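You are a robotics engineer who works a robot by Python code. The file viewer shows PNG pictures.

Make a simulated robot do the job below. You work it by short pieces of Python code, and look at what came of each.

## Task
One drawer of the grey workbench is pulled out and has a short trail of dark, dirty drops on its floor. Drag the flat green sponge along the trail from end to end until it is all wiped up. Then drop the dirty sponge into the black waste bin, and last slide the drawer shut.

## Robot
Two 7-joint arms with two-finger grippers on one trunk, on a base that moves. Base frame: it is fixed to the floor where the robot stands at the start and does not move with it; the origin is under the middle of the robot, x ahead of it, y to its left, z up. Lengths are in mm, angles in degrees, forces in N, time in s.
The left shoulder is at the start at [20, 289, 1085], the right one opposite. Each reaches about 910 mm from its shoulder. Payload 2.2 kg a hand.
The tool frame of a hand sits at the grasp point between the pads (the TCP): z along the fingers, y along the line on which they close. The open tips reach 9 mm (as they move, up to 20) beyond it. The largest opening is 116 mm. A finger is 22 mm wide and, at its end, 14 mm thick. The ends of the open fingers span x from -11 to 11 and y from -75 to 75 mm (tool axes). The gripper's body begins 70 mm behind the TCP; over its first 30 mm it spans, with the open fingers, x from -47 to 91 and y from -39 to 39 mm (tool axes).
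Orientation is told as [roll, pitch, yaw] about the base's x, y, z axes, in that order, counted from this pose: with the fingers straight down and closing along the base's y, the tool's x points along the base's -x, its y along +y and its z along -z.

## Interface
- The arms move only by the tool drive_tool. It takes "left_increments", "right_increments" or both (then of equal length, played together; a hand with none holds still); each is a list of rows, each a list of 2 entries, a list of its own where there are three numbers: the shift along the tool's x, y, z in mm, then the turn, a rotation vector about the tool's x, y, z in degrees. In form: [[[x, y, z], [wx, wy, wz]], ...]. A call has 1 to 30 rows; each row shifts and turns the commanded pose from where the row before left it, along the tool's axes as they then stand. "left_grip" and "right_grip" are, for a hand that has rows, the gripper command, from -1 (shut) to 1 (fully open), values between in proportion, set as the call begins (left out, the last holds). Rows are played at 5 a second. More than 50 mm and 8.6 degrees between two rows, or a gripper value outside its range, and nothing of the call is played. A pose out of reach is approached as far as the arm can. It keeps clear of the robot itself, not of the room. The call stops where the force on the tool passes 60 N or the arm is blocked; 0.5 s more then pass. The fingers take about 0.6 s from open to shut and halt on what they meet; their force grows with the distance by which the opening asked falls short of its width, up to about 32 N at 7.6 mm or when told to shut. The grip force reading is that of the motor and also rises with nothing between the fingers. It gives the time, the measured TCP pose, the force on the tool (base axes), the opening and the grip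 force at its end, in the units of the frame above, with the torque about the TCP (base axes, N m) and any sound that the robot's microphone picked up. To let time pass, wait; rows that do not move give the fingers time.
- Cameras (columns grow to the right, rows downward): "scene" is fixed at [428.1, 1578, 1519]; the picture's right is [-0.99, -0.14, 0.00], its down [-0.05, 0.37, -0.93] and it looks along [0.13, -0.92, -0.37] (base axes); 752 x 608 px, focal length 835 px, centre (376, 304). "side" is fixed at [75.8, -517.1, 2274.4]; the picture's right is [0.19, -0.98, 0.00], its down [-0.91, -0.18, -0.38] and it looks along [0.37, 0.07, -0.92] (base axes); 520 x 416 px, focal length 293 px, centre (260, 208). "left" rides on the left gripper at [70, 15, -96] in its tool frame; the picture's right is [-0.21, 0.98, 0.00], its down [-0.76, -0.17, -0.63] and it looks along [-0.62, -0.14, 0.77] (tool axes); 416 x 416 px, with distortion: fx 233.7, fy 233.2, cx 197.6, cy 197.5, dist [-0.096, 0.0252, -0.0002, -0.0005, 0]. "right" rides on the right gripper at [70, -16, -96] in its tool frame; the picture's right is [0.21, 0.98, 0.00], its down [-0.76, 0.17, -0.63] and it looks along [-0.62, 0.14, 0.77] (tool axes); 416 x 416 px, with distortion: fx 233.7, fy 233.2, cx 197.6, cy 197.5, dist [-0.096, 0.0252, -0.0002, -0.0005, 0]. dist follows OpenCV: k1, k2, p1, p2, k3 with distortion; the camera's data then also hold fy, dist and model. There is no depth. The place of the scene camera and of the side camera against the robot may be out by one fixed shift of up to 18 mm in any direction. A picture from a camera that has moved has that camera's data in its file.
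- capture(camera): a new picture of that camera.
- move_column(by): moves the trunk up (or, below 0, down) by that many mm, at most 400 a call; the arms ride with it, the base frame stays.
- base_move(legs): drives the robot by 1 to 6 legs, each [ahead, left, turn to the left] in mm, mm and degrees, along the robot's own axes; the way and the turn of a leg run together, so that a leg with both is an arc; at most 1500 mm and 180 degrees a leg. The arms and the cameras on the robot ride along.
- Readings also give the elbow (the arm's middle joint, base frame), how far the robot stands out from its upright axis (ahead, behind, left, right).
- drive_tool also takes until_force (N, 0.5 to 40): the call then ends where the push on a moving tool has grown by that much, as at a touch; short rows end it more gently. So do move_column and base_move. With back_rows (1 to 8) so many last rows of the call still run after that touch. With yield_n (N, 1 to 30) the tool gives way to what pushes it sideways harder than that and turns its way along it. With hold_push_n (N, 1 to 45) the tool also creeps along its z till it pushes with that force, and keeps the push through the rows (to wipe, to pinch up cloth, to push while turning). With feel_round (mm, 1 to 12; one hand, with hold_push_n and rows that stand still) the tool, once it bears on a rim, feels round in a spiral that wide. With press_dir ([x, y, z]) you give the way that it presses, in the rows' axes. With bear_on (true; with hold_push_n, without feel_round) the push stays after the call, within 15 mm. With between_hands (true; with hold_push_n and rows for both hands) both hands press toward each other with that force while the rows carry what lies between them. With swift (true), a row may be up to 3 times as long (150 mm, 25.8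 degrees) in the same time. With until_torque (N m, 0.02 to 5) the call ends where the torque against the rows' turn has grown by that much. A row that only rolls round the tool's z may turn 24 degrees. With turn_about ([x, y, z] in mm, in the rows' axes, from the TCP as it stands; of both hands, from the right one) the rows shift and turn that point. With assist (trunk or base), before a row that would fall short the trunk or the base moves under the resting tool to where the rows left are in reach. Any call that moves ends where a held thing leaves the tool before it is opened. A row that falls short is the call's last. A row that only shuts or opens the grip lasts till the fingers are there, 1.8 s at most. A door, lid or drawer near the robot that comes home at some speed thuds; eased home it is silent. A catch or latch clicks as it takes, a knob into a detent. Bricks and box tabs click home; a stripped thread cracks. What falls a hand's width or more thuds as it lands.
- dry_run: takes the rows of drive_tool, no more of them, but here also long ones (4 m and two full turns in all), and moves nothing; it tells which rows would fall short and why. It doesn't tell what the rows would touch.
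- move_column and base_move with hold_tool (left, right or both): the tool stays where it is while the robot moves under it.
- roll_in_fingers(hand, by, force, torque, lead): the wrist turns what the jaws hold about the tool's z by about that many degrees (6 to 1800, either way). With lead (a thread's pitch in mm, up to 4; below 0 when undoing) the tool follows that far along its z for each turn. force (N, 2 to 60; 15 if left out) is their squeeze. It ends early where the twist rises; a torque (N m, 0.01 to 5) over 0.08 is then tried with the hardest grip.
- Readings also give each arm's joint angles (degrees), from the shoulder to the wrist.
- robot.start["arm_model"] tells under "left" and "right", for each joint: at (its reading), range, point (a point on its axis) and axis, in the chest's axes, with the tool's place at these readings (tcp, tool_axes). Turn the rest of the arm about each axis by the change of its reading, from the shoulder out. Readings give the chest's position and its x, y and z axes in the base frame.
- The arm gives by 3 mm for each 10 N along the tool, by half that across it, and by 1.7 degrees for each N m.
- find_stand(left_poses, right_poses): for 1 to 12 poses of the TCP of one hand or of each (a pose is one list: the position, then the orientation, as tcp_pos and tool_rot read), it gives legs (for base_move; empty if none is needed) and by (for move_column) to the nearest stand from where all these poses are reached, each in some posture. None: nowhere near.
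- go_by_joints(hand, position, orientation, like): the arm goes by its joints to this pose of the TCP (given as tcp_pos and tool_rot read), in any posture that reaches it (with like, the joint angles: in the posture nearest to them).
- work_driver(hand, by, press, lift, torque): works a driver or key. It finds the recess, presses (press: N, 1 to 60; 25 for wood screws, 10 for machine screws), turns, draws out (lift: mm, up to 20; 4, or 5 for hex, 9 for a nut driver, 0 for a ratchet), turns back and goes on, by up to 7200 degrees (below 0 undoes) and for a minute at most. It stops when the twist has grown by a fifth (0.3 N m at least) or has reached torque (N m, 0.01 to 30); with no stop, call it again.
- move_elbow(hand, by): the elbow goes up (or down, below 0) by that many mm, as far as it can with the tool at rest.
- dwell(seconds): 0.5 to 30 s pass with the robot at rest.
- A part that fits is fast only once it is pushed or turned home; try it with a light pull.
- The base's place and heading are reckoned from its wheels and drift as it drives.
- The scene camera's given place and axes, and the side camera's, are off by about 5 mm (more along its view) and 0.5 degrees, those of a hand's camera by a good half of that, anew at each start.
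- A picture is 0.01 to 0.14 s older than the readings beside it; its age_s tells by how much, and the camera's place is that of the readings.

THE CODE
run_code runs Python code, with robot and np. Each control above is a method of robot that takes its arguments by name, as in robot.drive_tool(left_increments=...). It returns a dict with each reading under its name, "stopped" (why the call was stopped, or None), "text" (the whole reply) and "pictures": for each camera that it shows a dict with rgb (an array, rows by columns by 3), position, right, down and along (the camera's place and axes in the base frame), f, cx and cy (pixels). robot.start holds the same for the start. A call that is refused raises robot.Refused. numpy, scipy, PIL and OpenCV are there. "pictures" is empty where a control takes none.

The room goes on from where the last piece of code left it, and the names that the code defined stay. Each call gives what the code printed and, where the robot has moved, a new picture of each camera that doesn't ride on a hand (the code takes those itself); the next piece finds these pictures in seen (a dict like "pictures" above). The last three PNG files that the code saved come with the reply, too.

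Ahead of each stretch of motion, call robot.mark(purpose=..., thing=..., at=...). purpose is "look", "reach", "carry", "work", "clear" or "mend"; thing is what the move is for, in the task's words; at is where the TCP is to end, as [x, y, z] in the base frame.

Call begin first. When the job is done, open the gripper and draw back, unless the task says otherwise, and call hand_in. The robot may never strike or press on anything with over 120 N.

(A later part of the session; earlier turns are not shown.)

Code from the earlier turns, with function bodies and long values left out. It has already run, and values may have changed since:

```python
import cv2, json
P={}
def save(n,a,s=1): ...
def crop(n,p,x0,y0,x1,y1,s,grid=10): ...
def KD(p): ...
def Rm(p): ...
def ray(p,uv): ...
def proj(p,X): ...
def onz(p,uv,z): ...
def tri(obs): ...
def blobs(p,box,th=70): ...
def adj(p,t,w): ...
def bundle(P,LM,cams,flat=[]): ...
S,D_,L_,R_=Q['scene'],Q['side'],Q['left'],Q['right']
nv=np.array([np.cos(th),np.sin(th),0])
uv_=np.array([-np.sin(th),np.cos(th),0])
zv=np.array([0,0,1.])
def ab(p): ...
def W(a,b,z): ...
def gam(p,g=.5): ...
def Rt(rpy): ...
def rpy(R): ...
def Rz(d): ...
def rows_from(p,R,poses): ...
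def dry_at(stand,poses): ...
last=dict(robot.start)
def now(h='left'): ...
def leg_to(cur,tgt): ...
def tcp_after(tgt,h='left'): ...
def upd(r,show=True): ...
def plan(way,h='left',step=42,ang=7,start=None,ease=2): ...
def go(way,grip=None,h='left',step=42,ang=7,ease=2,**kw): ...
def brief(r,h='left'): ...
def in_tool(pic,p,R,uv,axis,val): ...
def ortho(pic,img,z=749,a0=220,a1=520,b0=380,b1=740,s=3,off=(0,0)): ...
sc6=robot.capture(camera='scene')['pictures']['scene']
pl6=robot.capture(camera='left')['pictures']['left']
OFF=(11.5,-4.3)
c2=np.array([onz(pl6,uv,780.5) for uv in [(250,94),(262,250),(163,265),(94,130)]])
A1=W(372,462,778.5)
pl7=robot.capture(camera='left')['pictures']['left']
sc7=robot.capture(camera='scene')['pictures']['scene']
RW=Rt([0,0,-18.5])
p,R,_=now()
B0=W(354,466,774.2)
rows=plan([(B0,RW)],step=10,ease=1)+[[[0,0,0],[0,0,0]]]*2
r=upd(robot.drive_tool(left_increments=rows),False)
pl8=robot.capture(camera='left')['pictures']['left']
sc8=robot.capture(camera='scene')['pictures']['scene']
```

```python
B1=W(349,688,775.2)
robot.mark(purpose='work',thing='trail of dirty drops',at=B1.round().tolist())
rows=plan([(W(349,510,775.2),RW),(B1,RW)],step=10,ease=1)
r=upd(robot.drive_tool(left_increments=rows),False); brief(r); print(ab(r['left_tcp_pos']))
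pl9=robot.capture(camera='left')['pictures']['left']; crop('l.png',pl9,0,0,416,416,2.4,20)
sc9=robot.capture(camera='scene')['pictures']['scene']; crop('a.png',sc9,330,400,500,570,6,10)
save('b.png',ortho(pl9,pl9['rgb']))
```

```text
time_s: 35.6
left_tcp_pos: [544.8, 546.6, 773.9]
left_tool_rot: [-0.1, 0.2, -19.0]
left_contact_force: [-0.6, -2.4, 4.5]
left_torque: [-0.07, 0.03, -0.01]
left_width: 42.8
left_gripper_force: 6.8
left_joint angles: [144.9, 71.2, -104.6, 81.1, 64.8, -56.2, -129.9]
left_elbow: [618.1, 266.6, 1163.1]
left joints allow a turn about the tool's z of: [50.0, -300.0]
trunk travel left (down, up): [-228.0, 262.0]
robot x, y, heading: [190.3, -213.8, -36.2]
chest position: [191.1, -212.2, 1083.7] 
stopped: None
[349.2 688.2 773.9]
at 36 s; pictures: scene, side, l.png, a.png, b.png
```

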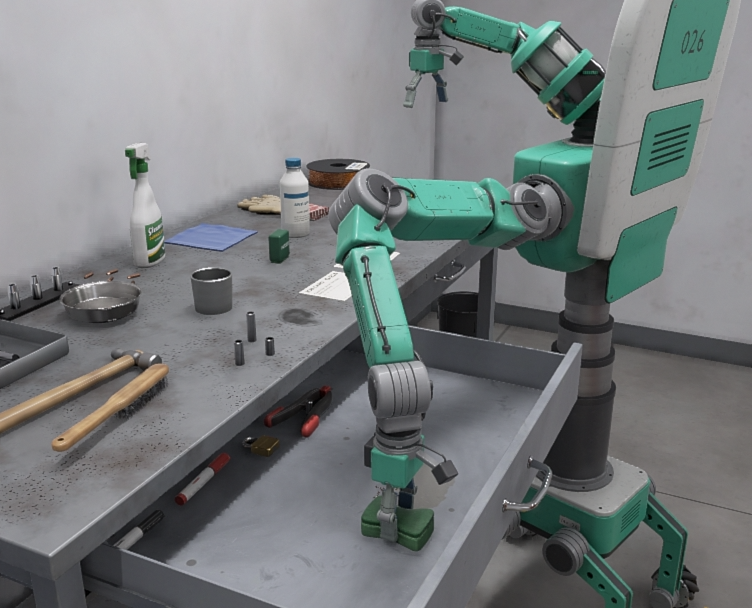

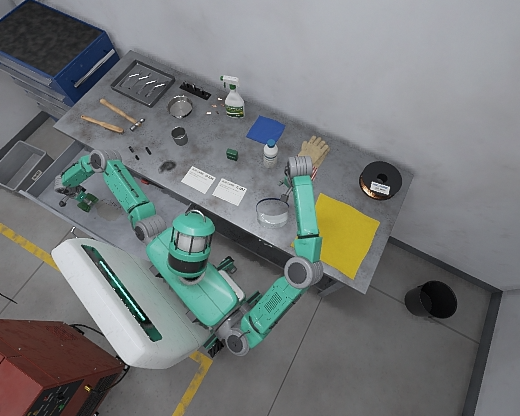

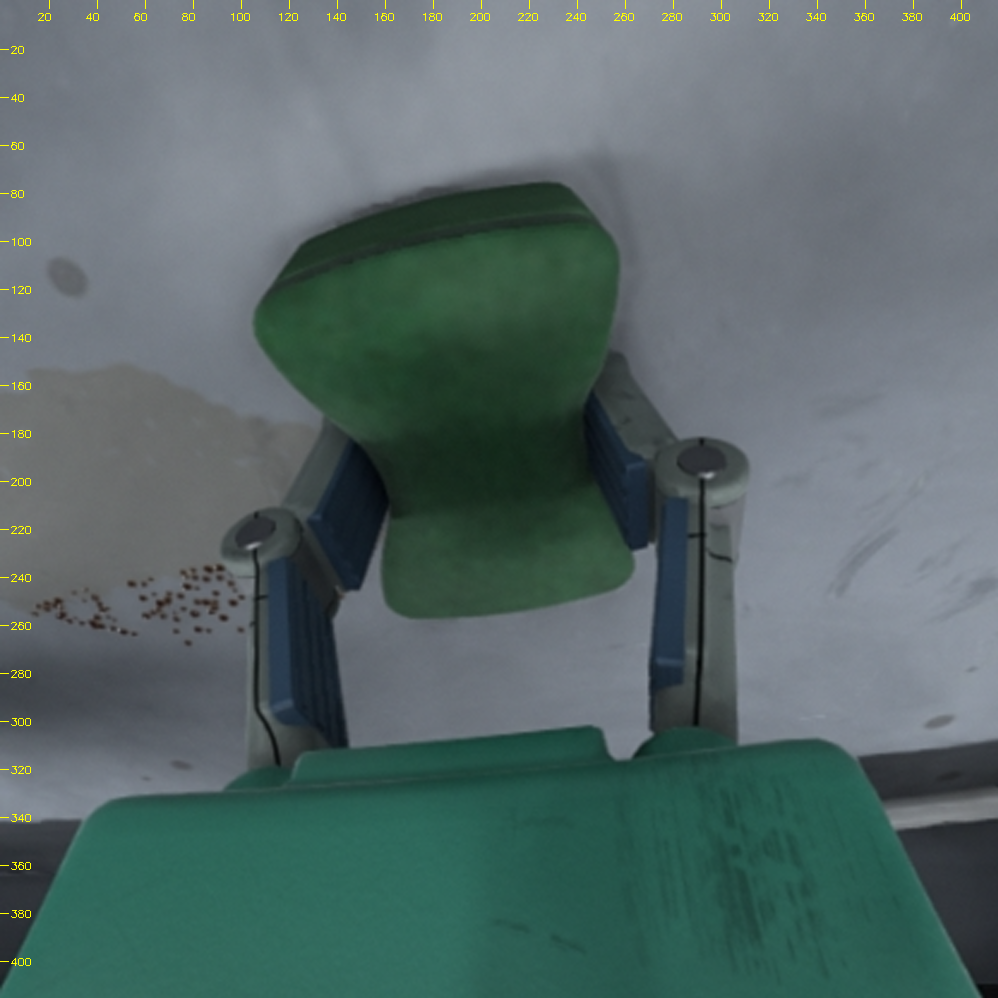

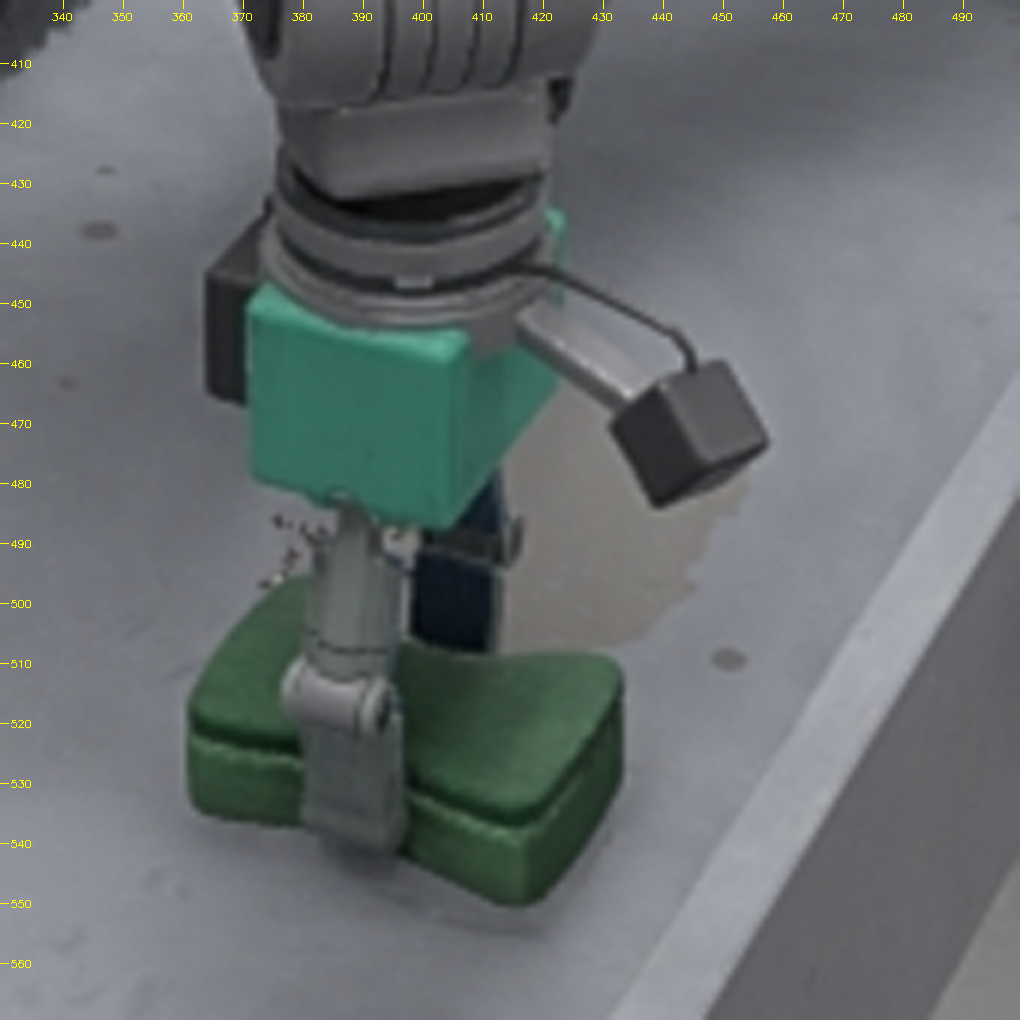

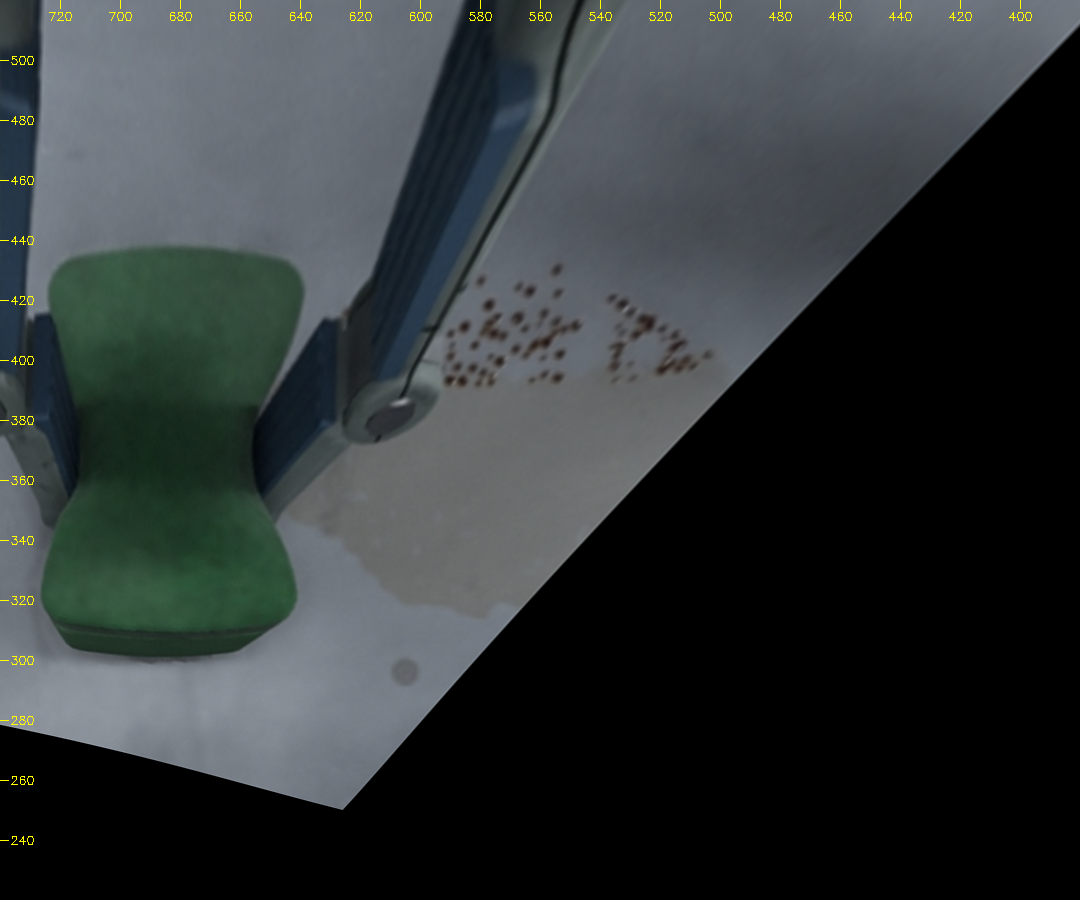

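```python
B2=W(394,450,774)
robot.mark(purpose='work',thing='trail of dirty drops',at=B2.round().tolist())
rows=plan([(W(378,684,774),RW),(W(394,655,774),RW),(B2,RW)],step=10,ease=1); print(len(rows))
r=upd(robot.drive_tool(left_increments=rows),False); brief(r); print(ab(r['left_tcp_pos']))
def look():
    global plx,scx
    plx=robot.capture(camera='left')['pictures']['left']; crop('l.png',plx,0,0,416,416,2.4,20)
    scx=robot.capture(camera='scene')['pictures']['scene']; save('a.png',ortho(S,scx['rgb'],off=OFF))
look()
```

```text
29
time_s: 42.3
left_tcp_pos: [516.2, 308.1, 775.2]
left_tool_rot: [0.1, -0.2, -18.3]
left_contact_force: [1.1, 1.5, 5.1]
left_torque: [0.08, -0.09, 0.0]
left_width: 42.8
left_gripper_force: 6.7
left_joint angles: [150.0, 48.5, -90.9, 131.7, 90.5, -30.8, -163.5]
left_elbow: [631.3, 181.8, 1273.3]
left joints allow a turn about the tool's z of: [10.0, -330.0]
trunk travel left (down, up): [-228.0, 262.0]
robot x, y, heading: [190.3, -213.7, -36.2]
chest position: [191.6, -212.6, 1084.0] 
stopped: None
[395.7 452.5 775.2]
at 42 s; pictures: scene, side, l.png, a.png
```

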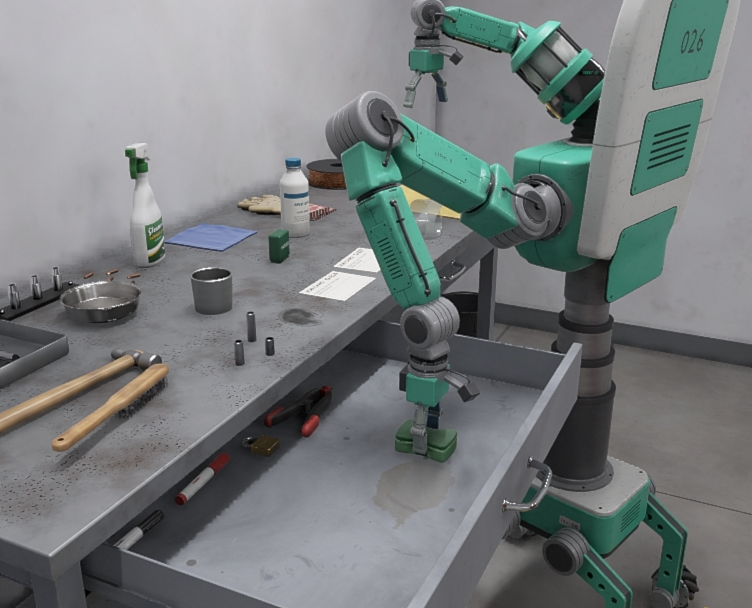

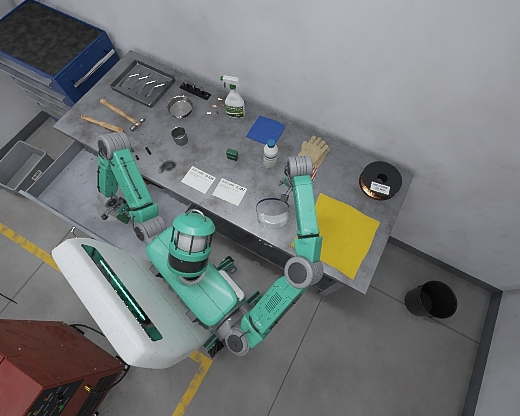

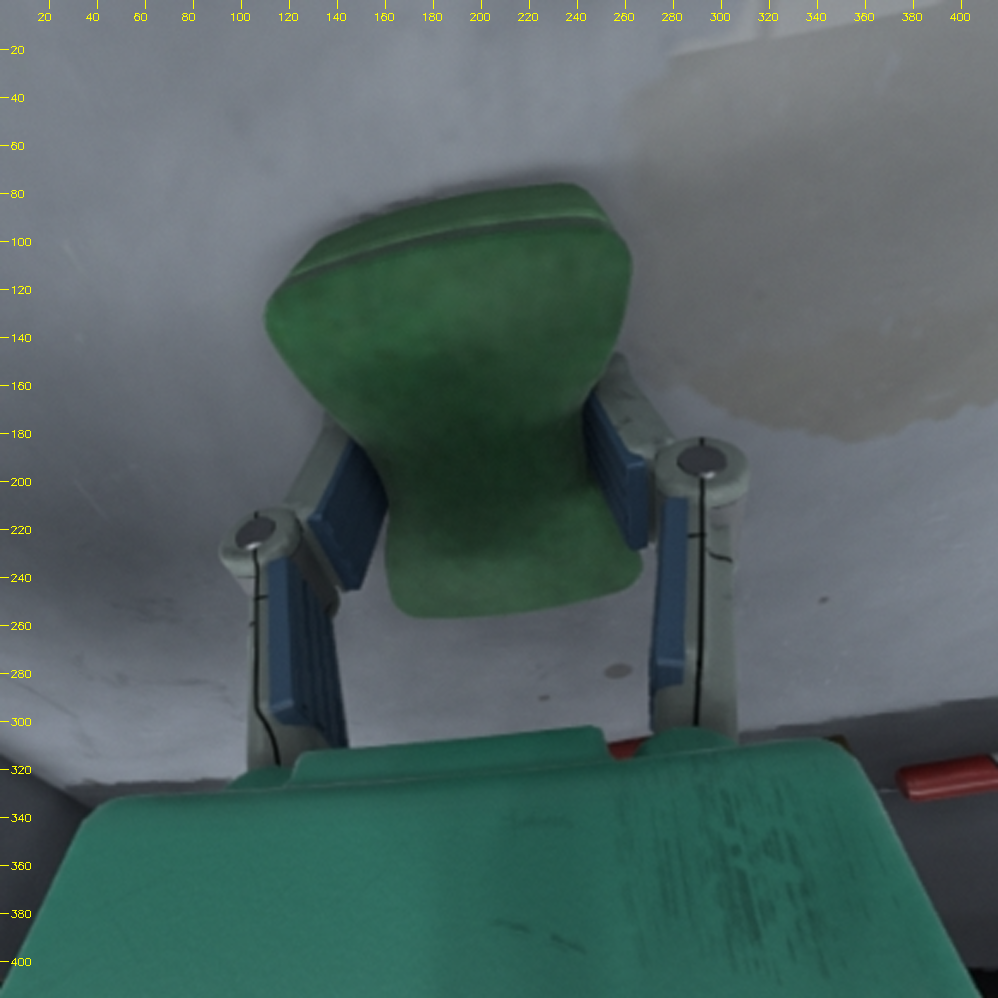

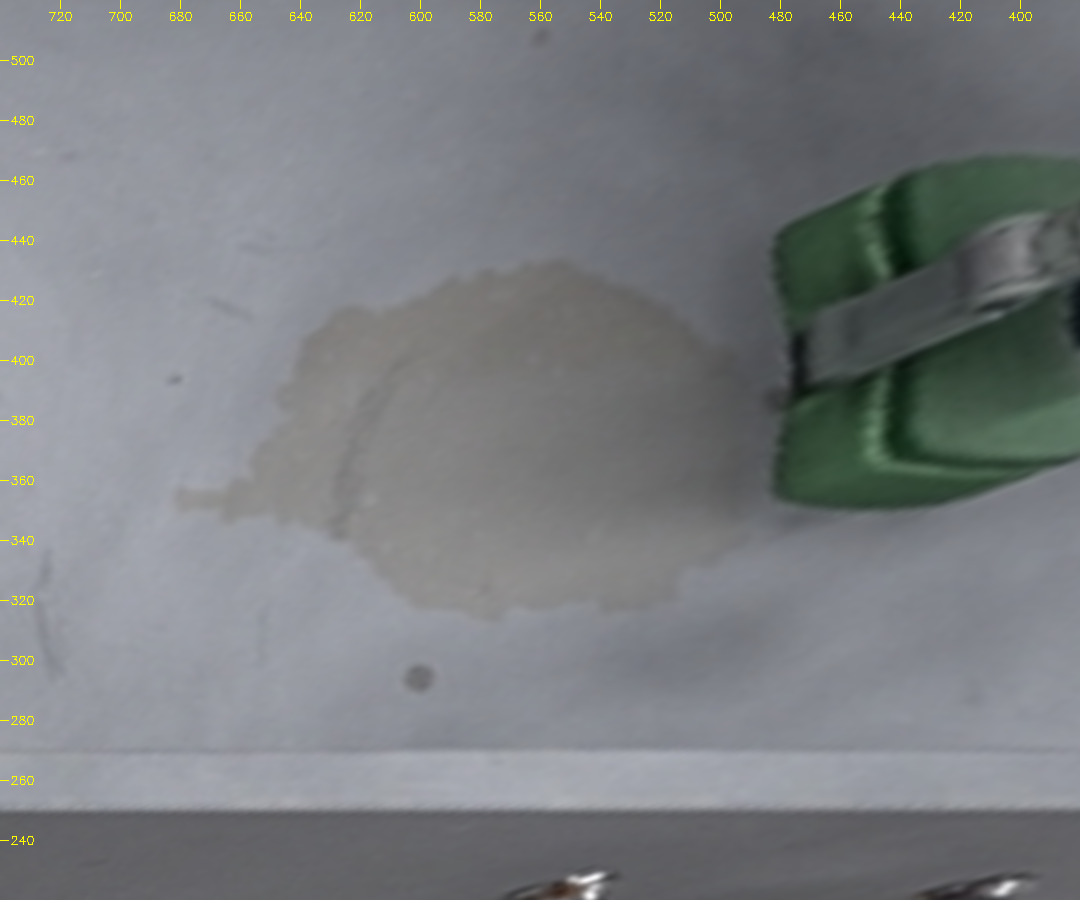

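```python
def filmmap(img,name='b.png'):
    def f(i):
        i=cv2.GaussianBlur(i.astype(np.float32),(0,0),1.2); return np.log(i[...,0]+1)-np.log(i[...,2]+1)
    d=f(img)-f(P['scene']['rgb'])
    A,B=np.meshgrid(np.arange(440,300,-15.),np.arange(700,440,-20.),indexing='ij')
    Pw=(A[...,None]-OFF[0])*nv+(B[...,None]-OFF[1])*uv_+749*zv
    u=proj(S,Pw.reshape(-1,3)).reshape(*A.shape,2).astype(np.float32)
    m=cv2.remap(d,u[...,0],u[...,1],cv2.INTER_LINEAR)
    print('    ',' '.join('%4d'%b for b in B[0]))
    for a,row in zip(A[:,0],m): print('%4d'%a,' '.join('%4d'%(v*1000) for v in row))
    v=np.clip((d+0.03)/0.2*255,0,255).astype(np.uint8)
    save(name,ortho(S,np.ascontiguousarray(cv2.applyColorMap(v,cv2.COLORMAP_VIRIDIS)[...,::-1]),off=OFF))
filmmap(scx['rgb'])
rr=robot.capture(camera='scene'); print(rr['text']); filmmap(rr['pictures']['scene']['rgb'],'c.png')
```

```text
700  680  660  640  620  600  580  560  540  520  500  480  460
 440    0   -4    0   -5   -4   -2    4    7    1   -4   -5   -1   -3
 425   -5   -2   -4    0    4   16   90  101   67   10   -1   -4    0
 410   -2    0    2    7   94  107  105  103  107   92    2   -7  -12
 395    0    3   -5   73   82   88   87   78   72   68   58   -9  -10
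 380    1    0   -2   78   62 -263   62 -257   53 -259   53    3   -6
 365    5   -5   18   83   72 -713   72 -641   54 -632   59    8    0
 350    1   33   66   72   70   75   71   73   68   67   59    1   -4
 335    5   -1    1   -1   38   76   74   73   66   67   34    8    8
 320    3    0   -1   -2   -5   59   72   55   48   33   -3    2    0
 305    4   -2   -2    0    3    1   -1    1   -4   -1   -3    0    3
taken
      700  680  660  640  620  600  580  560  540  520  500  480  460
 440    0   -1    2   -4    1    1    1    2    1    0   -9  -18   -5
 425   -5   -1   -1    3    2   18   82  103   68    8   -7   -1   -3
 410   -5   -3    3   10   98  104  105  105  109  100    6   -1   -9
 395    0    3   -3   78   83   89   87   82   63   67   58   -6    0
 380    0    0   -2   80   62 -264   59 -264   50 -249   55    6    0
 365    0    0   16   79   73 -718   67 -644   55 -637   56    6   10
 350    3   26   71   73   71   74   71   67   67   65   61   -5    0
 335    1    0   -2    2   39   80   77   71   68   66   38    8    1
 320    3    0   -4    0   -1   57   73   55   48   31   -4   -1    2
 305   -3    3   -3    4   -1    0   -1    0    0   -5   -2    4    1
at 42 s; pictures: b.png, c.png
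```

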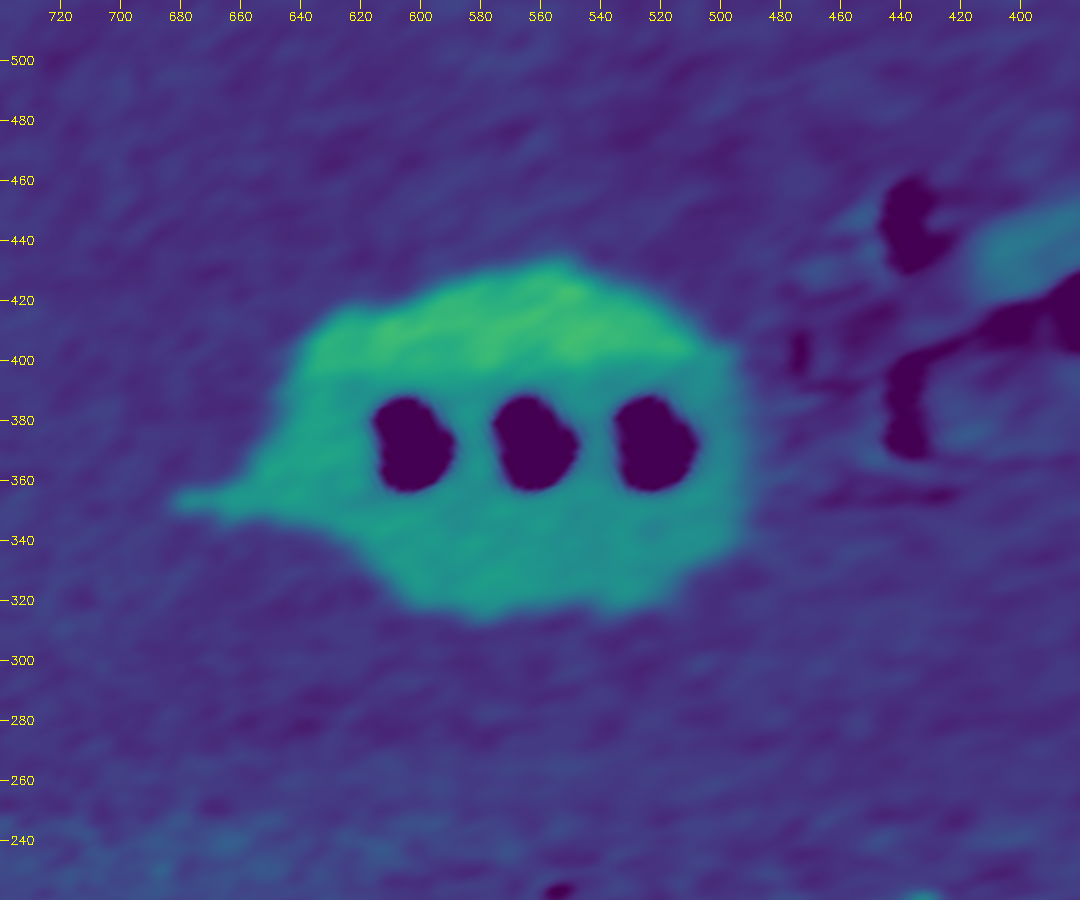

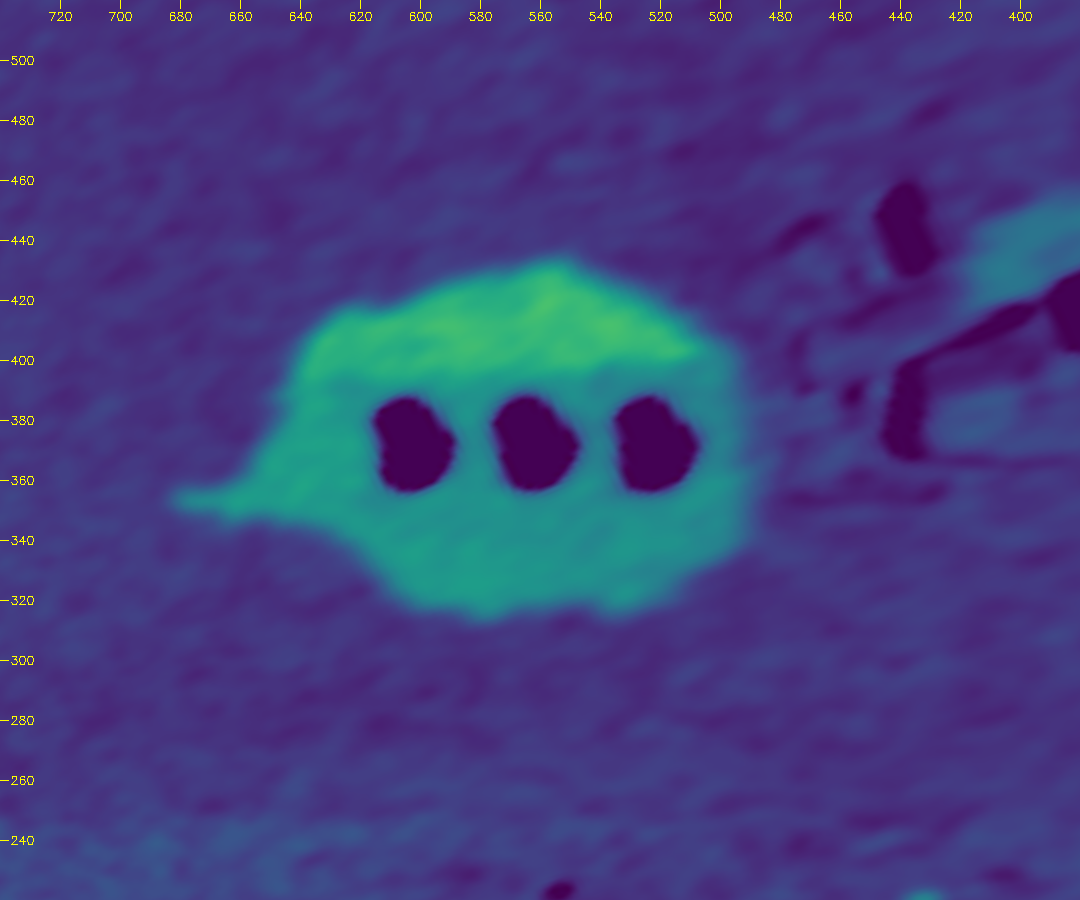

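```python
filmmap(sc9['rgb'],'c.png')
r=upd(robot.dwell(seconds=8),False); brief(r)
look(); filmmap(scx['rgb'])
```

```text
700  680  660  640  620  600  580  560  540  520  500  480  460
 440    0   -2    0    1    0   -2 -101 -488 -504 -495 -292   39   32
 425    1   -2    0    1    2    9 -211 -498 -505 -504 -403   10   11
 410   -6   -5  -11   -7   21   28 -150 -495 -508 -513 -348   39   37
 395  -22  -63   -9   32   29   37 -251 -516 -447 -413 -427   19    4
 380  -19  -67   44   34  -14 -756 -185 -775   34 -283   33   33    7
 365  -11  -21    8  -50 -668 -1357   19 -618   93 -607   41   16   17
 350   -6  -40  -46  -19   29  106   94  104  106   13   31   21    4
 335  -25  -67  -16  -17   19  104  104  100   60   16   52   12    0
 320    5  -73   -2   -6  -15   78   96   84   69   48    7    0   -2
 305   -1  -36  -42    5    0    1    4    2    1    0   -3   -2   -2
time_s: 50.3
left_tcp_pos: [516.0, 308.1, 775.1]
left_tool_rot: [0.1, -0.2, -18.3]
left_contact_force: [2.2, 2.6, 5.0]
left_mean force: [1.54, 1.75, 4.49]
left_torque: [0.07, -0.03, -0.05]
left_width: 42.8
left_gripper_force: 7.1
left_joint angles: [150.0, 48.5, -90.9, 131.7, 90.5, -30.8, -163.5]
left_elbow: [631.3, 181.8, 1273.3]
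trunk travel left (down, up): [-228.0, 262.0]
robot x, y, heading: [190.3, -213.8, -36.2]
chest position: [191.4, -212.5, 1084.0] 
stopped: None
      700  680  660  640  620  600  580  560  540  520  500  480  460
 440    0   -3    0    1    0    0    1    2   -2   -6  -10    0   -2
 425   -1    0   -3    0    2    9   48   65   42    8   -4   -7  -23
 410   -2   -1    1    7   55   70   60   63   71   59    0    0  -13
 395   -3    2   -4   41   49   52   46   42   41   32   26    0   10
 380    1   -2   -3   42   26 -303   21 -295   11 -294   20   -3   -8
 365    2   -4    7   43   34 -755   31 -677   22 -676   32    0    6
 350    7   13   31   43   34   35   35   31   30   23   24    2    4
 335    0    1    0    0   23   39   37   37   29   28   15    6    5
 320    3    0   -1    0   -1   27   35   27   19   13    0   -1    2
 305    2   -2    1    2    0    0   -1    0    4   -4   -4    0    2
at 50 s; pictures: scene, side, l.png, a.png, b.png
```

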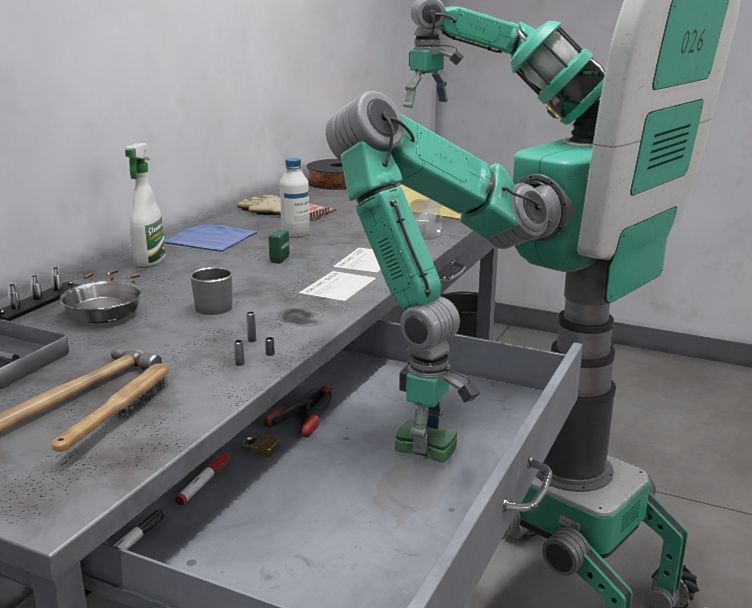

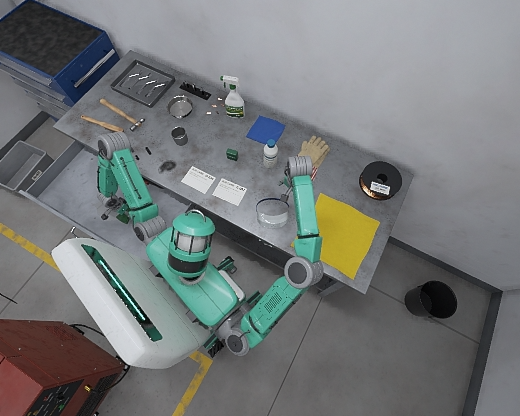

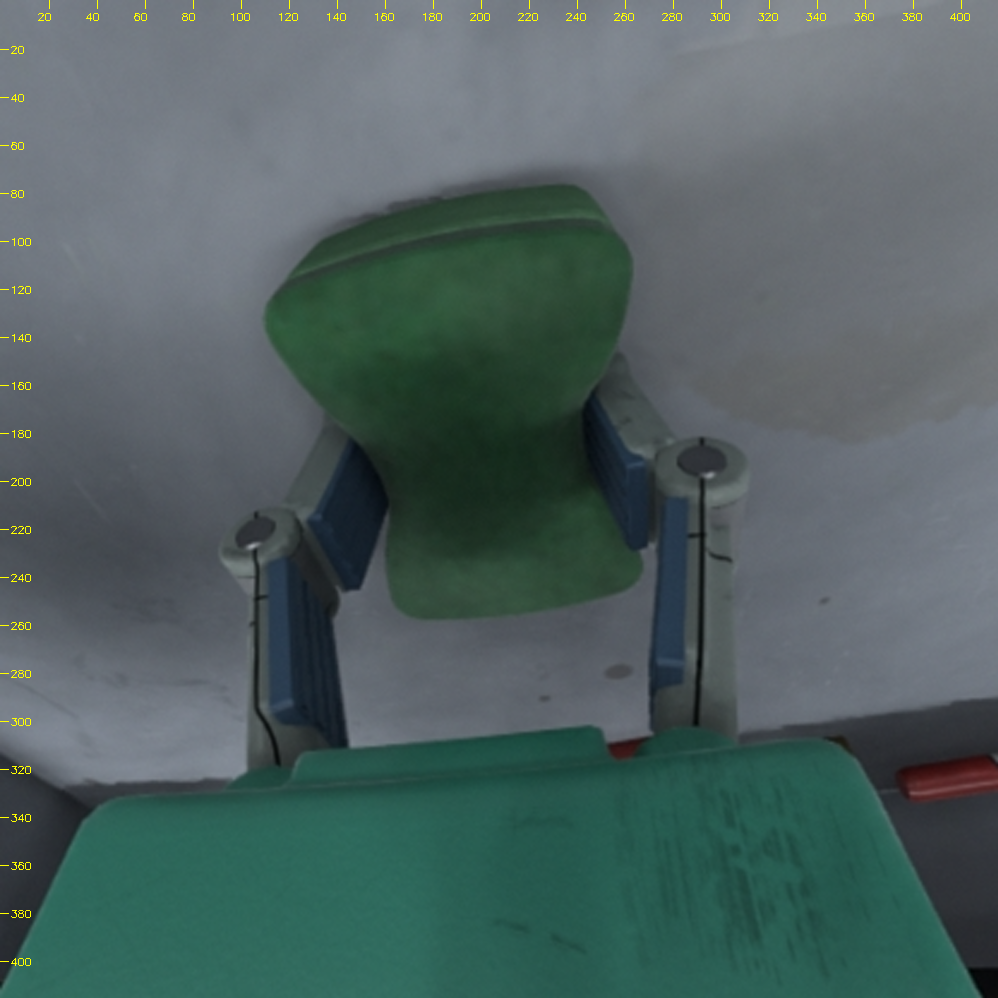

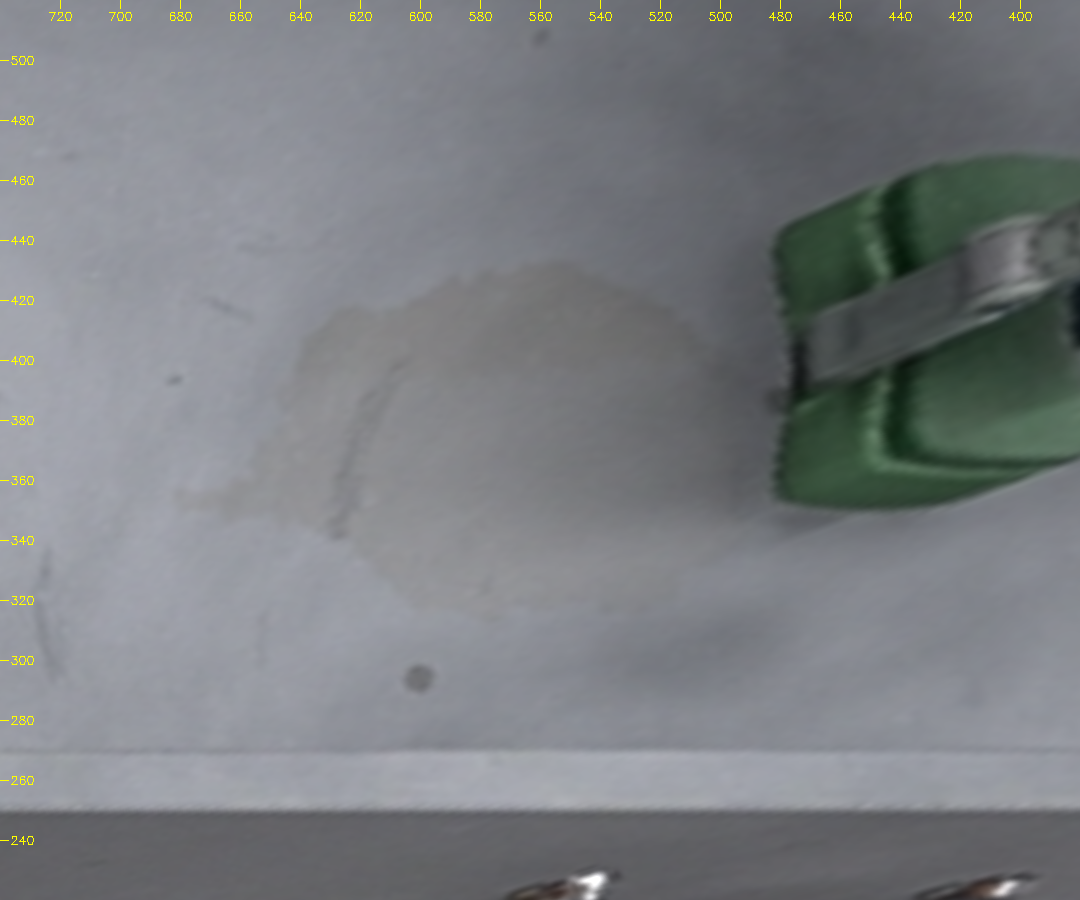

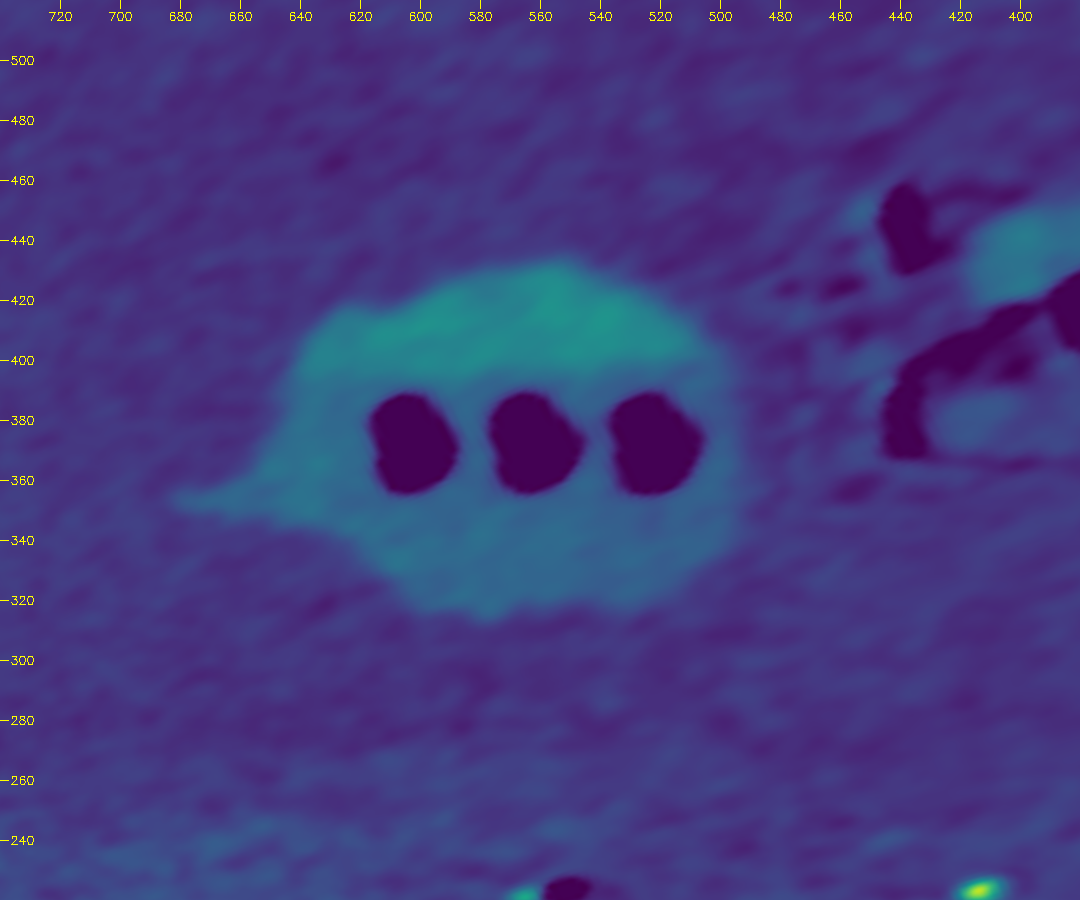

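```python
def RB(v):
    x,y,h=last['robot x, y, heading']; return Rz(h)@np.array(v,float)+[x,y,0]
C=RB([340,450,1050]); print(ab(C))
BIN=np.array([481,-1640,0.])
p,R,_=now()
for st in [(330,-1230,-73),(360,-1260,-70)]:
    c=W(st[0],st[1],0); q=Rz(-st[2])@(BIN-c); print(st,q.round())
robot.mark(purpose='carry',thing='dirty sponge',at=C.round().tolist())
r=go([(W(398,450,850),Rt([0,0,-20])),(W(470,400,990),Rt([0,0,-28])),(C,Rt([0,0,-36]))],step=42)
scx=robot.capture(camera='scene')['pictures']['scene']; save('a.png',ortho(S,scx['rgb'],off=OFF)); filmmap(scx['rgb'])
plx=robot.capture(camera='left')['pictures']['left']; crop('l.png',plx,0,0,416,416,2,20)
```

```text
[ 710.6  176.8 1050. ]
(330, -1230, -73) [512. 416.   0.]
(360, -1260, -70) [491. 383.   0.]
DRY: left hand would fall short: row 15, 16 (row 15: joint 2, 6 at its end (1 is at the shoulder); short by 20.0 mm and 0.0 degrees; another posture of the arm reaches the last pose; with assist the robot looks for a place from which the rows are in reach)
      700  680  660  640  620  600  580  560  540  520  500  480  460
 440    4   -5    1    0    2    0    0    7   -2   -7   -2   -5   -4
 425   -3    0   -4   -1   -1    8   52   62   41    3   -5   -6    0
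 410   -4   -3    1    8   52   67   59   67   67   64    7    6   -5
 395   -1    0   -5   42   43   51   42   43   39   33   27   -7    8
 380    1    0    2   41   25 -299   20 -295   13 -295   25    0   -2
 365    3   -1    4   42   35 -754   33 -680   16 -670   31   -5   10
 350    4   15   32   44   38   36   34   32   29   29   27    0    4
 335    0    2    0    2   21   37   38   38   31   29   19    7    3
 320    6    1    0    0   -4   29   30   27   21   15   -3    0    5
 305    1    0    2    1    0   -3    0    0    2    0   -3   -1    2
at 50 s; pictures: scene, side, a.png, b.png, l.png
```

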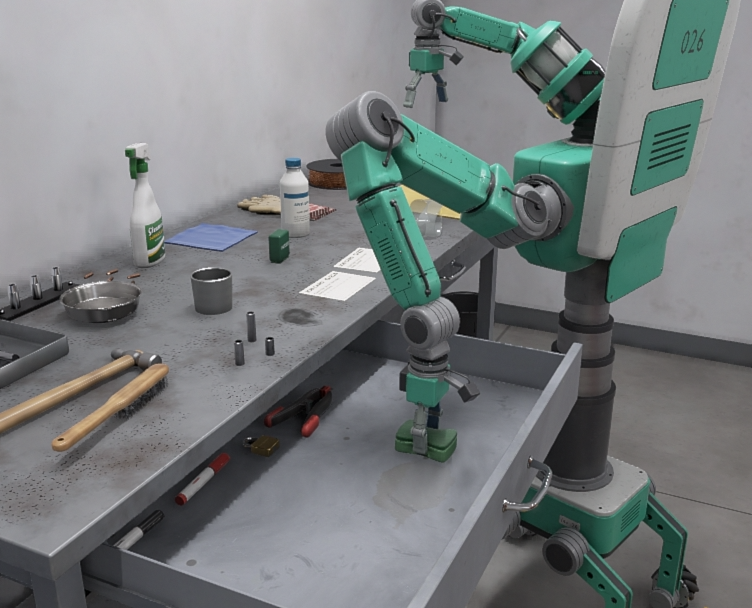

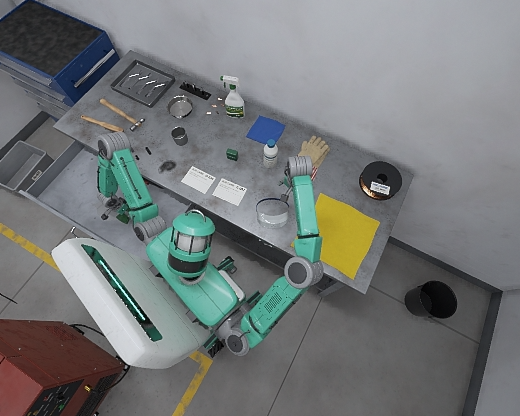

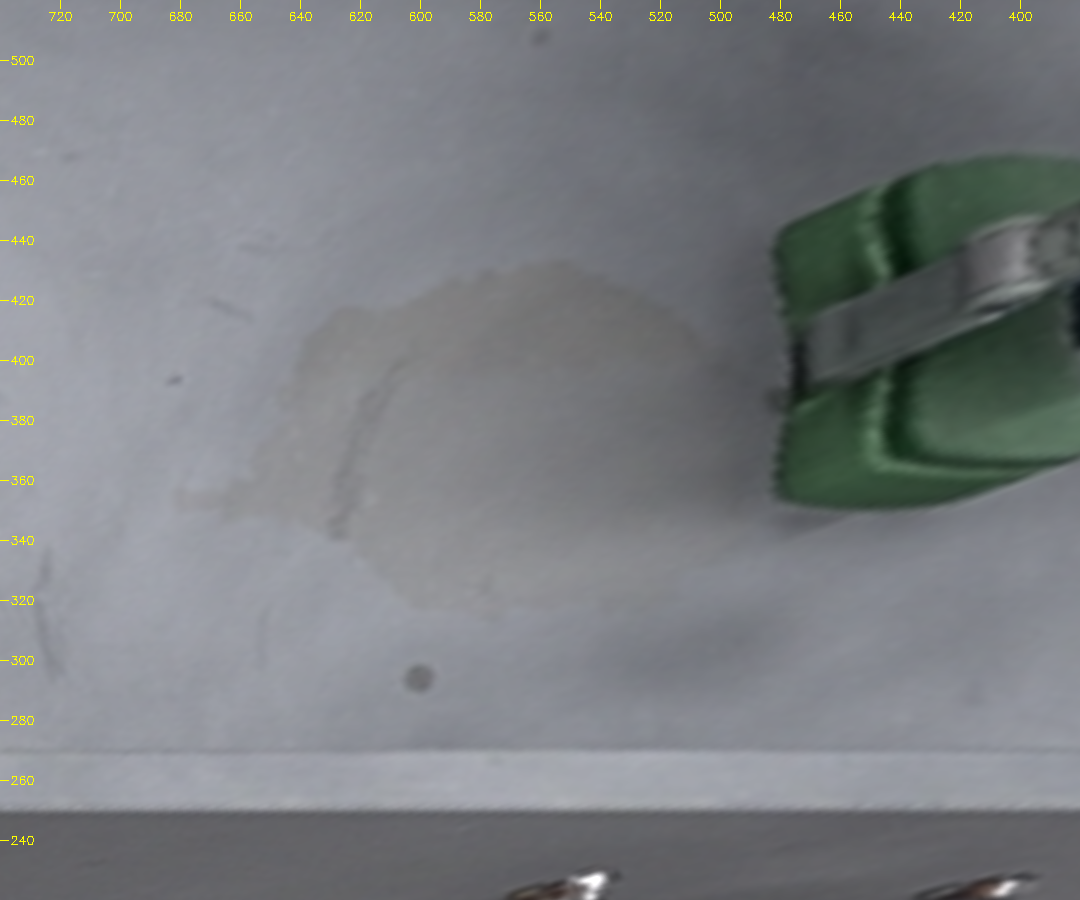

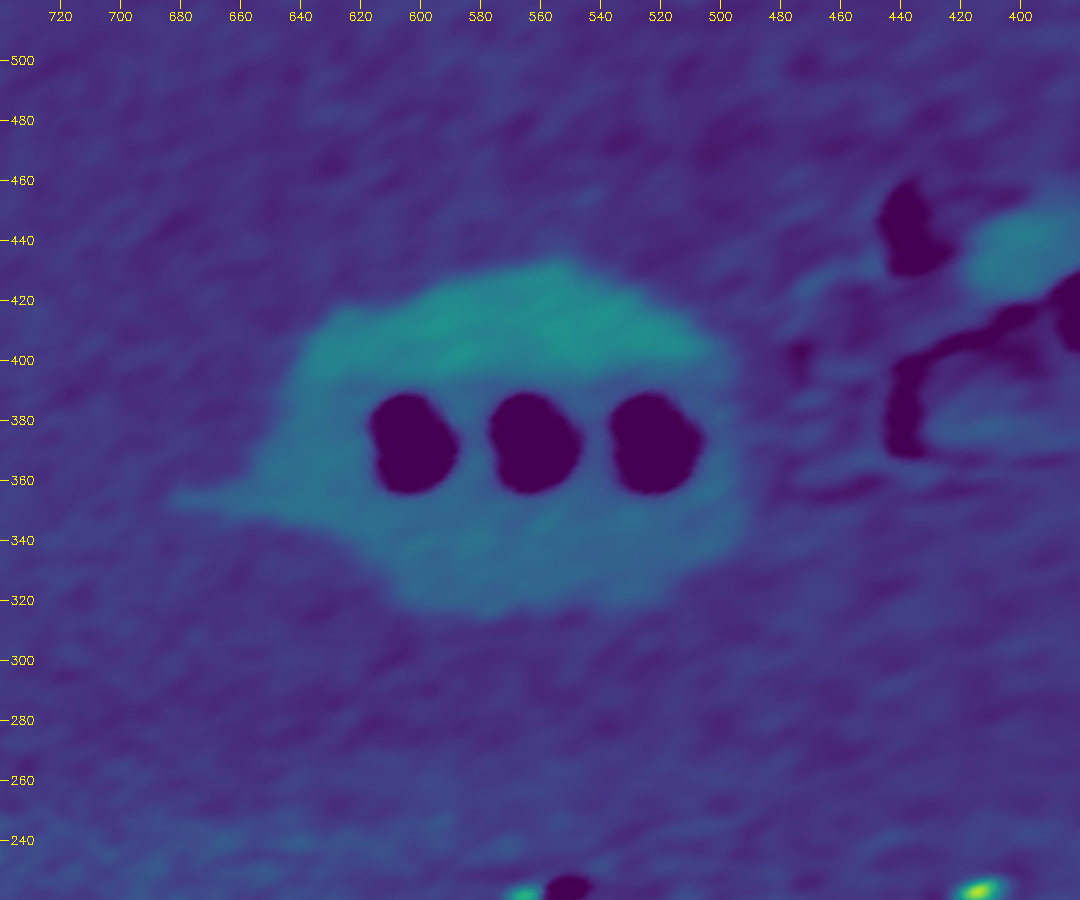

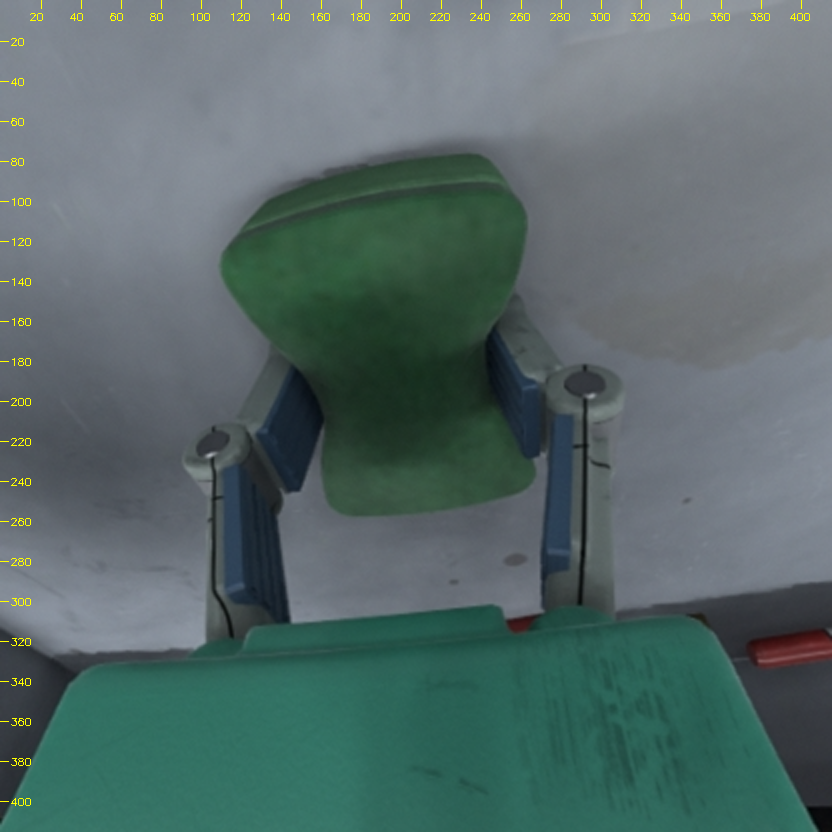

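```python
print('glasses top',ab(tri([(S,(425,200)),(D_,(273,216))])[0]),tri([(S,(425,200)),(D_,(273,216))])[1])
p,R,_=now()
for c in [(380,500,1040),(330,560,1040),(420,480,1040),(280,620,1040),(200,660,1030)]:
    C=RB(c)
    way=[(W(398,450,850),Rt([0,0,-20])),(W(490,430,980),Rt([0,0,-26])),(C,Rt([0,0,-33]))]
    a=robot.dry_run(left_increments=plan(way))['text']
    b=robot.dry_run(left_increments=plan(way)+rows_from(C,way[-1][1],[(RB((470,420,800)),Rt([0,0,-36])),(RB((491,383,420)),Rt([0,0,-36])),(RB((491,383,370)),Rt([0,-15,-36]))]))['text']
    print(c,ab(C),a,'|',b)
```

```text
glasses top [ 697.5 -287.5  980.1] [[1.4, 0.6], [0.2, -0.8]]
(380, 500, 1040) [ 764.2  211.8 1040. ] every row is in reach | left hand would fall short: row 18, 19, 20 (row 18: the arm would meet the robot's body; short by 190.0 mm and 2.0 degrees; another posture of the arm reaches the last pose; with assist the robot looks for a place from which the rows are in reach)
(330, 560, 1040) [ 735.5  284.4 1040. ] every row is in reach | every row is in reach
(420, 480, 1040) [ 796.   180.3 1040. ] every row is in reach | left hand would fall short: row 19, 20, 21 (row 19: the arm would meet the robot's body; short by 202.0 mm and 2.0 degrees; another posture of the arm reaches the last pose; with assist the robot looks for a place from which the rows are in reach)
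(280, 620, 1040) [ 706.7  357.  1040. ] every row is in reach | every row is in reach
(200, 660, 1030) [ 643.2  420.  1030. ] every row is in reach | every row is in reach
at 50 s; pictures: scene, side
```

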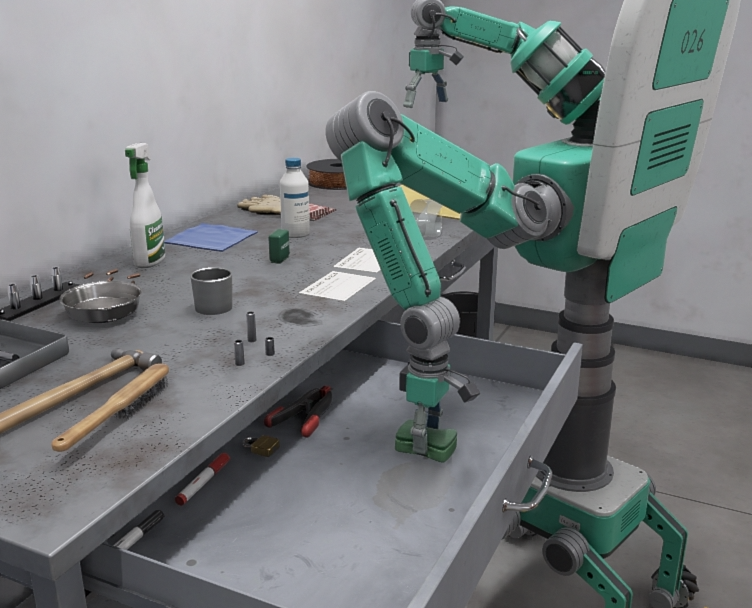

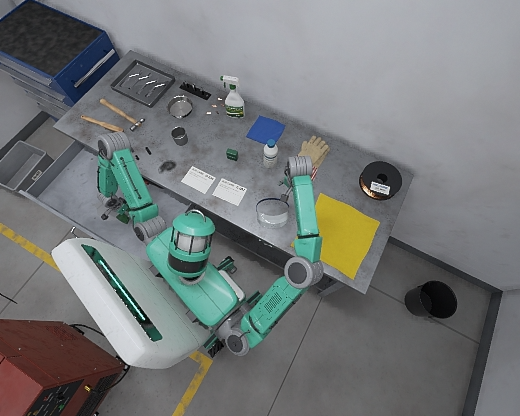

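```python
C=RB((190,660,1045))
robot.mark(purpose='carry',thing='dirty sponge',at=C.round().tolist())
r=go([(W(398,450,850),Rt([0,0,-20])),(W(490,440,985),Rt([0,0,-26])),(C,Rt([0,0,-33]))],step=42)
scx=robot.capture(camera='scene')['pictures']['scene']; save('a.png',ortho(S,scx['rgb'],off=OFF))
plx=robot.capture(camera='left')['pictures']['left']; crop('l.png',plx,0,0,416,416,2,20)
```

```text
time_s: 53.4
left_tcp_pos: [732.0, 206.0, 1042.2]
left_tool_rot: [-0.1, -0.1, -33.1]
left_contact_force: [-0.1, -0.6, -0.2]
left_torque: [0.0, -0.02, 0.0]
left_width: 42.8
left_gripper_force: 6.3
left_joint angles: [129.6, 3.8, -93.6, 112.9, 52.9, -76.1, -110.4]
left_elbow: [629.1, -110.5, 1317.3]
left joints allow a turn about the tool's z of: [100.0, -300.0]
trunk travel left (down, up): [-228.0, 262.0]
robot x, y, heading: [190.4, -213.8, -36.2]
chest position: [192.9, -214.7, 1084.1] 
stopped: None
at 53 s; pictures: scene, side, a.png, l.png
```

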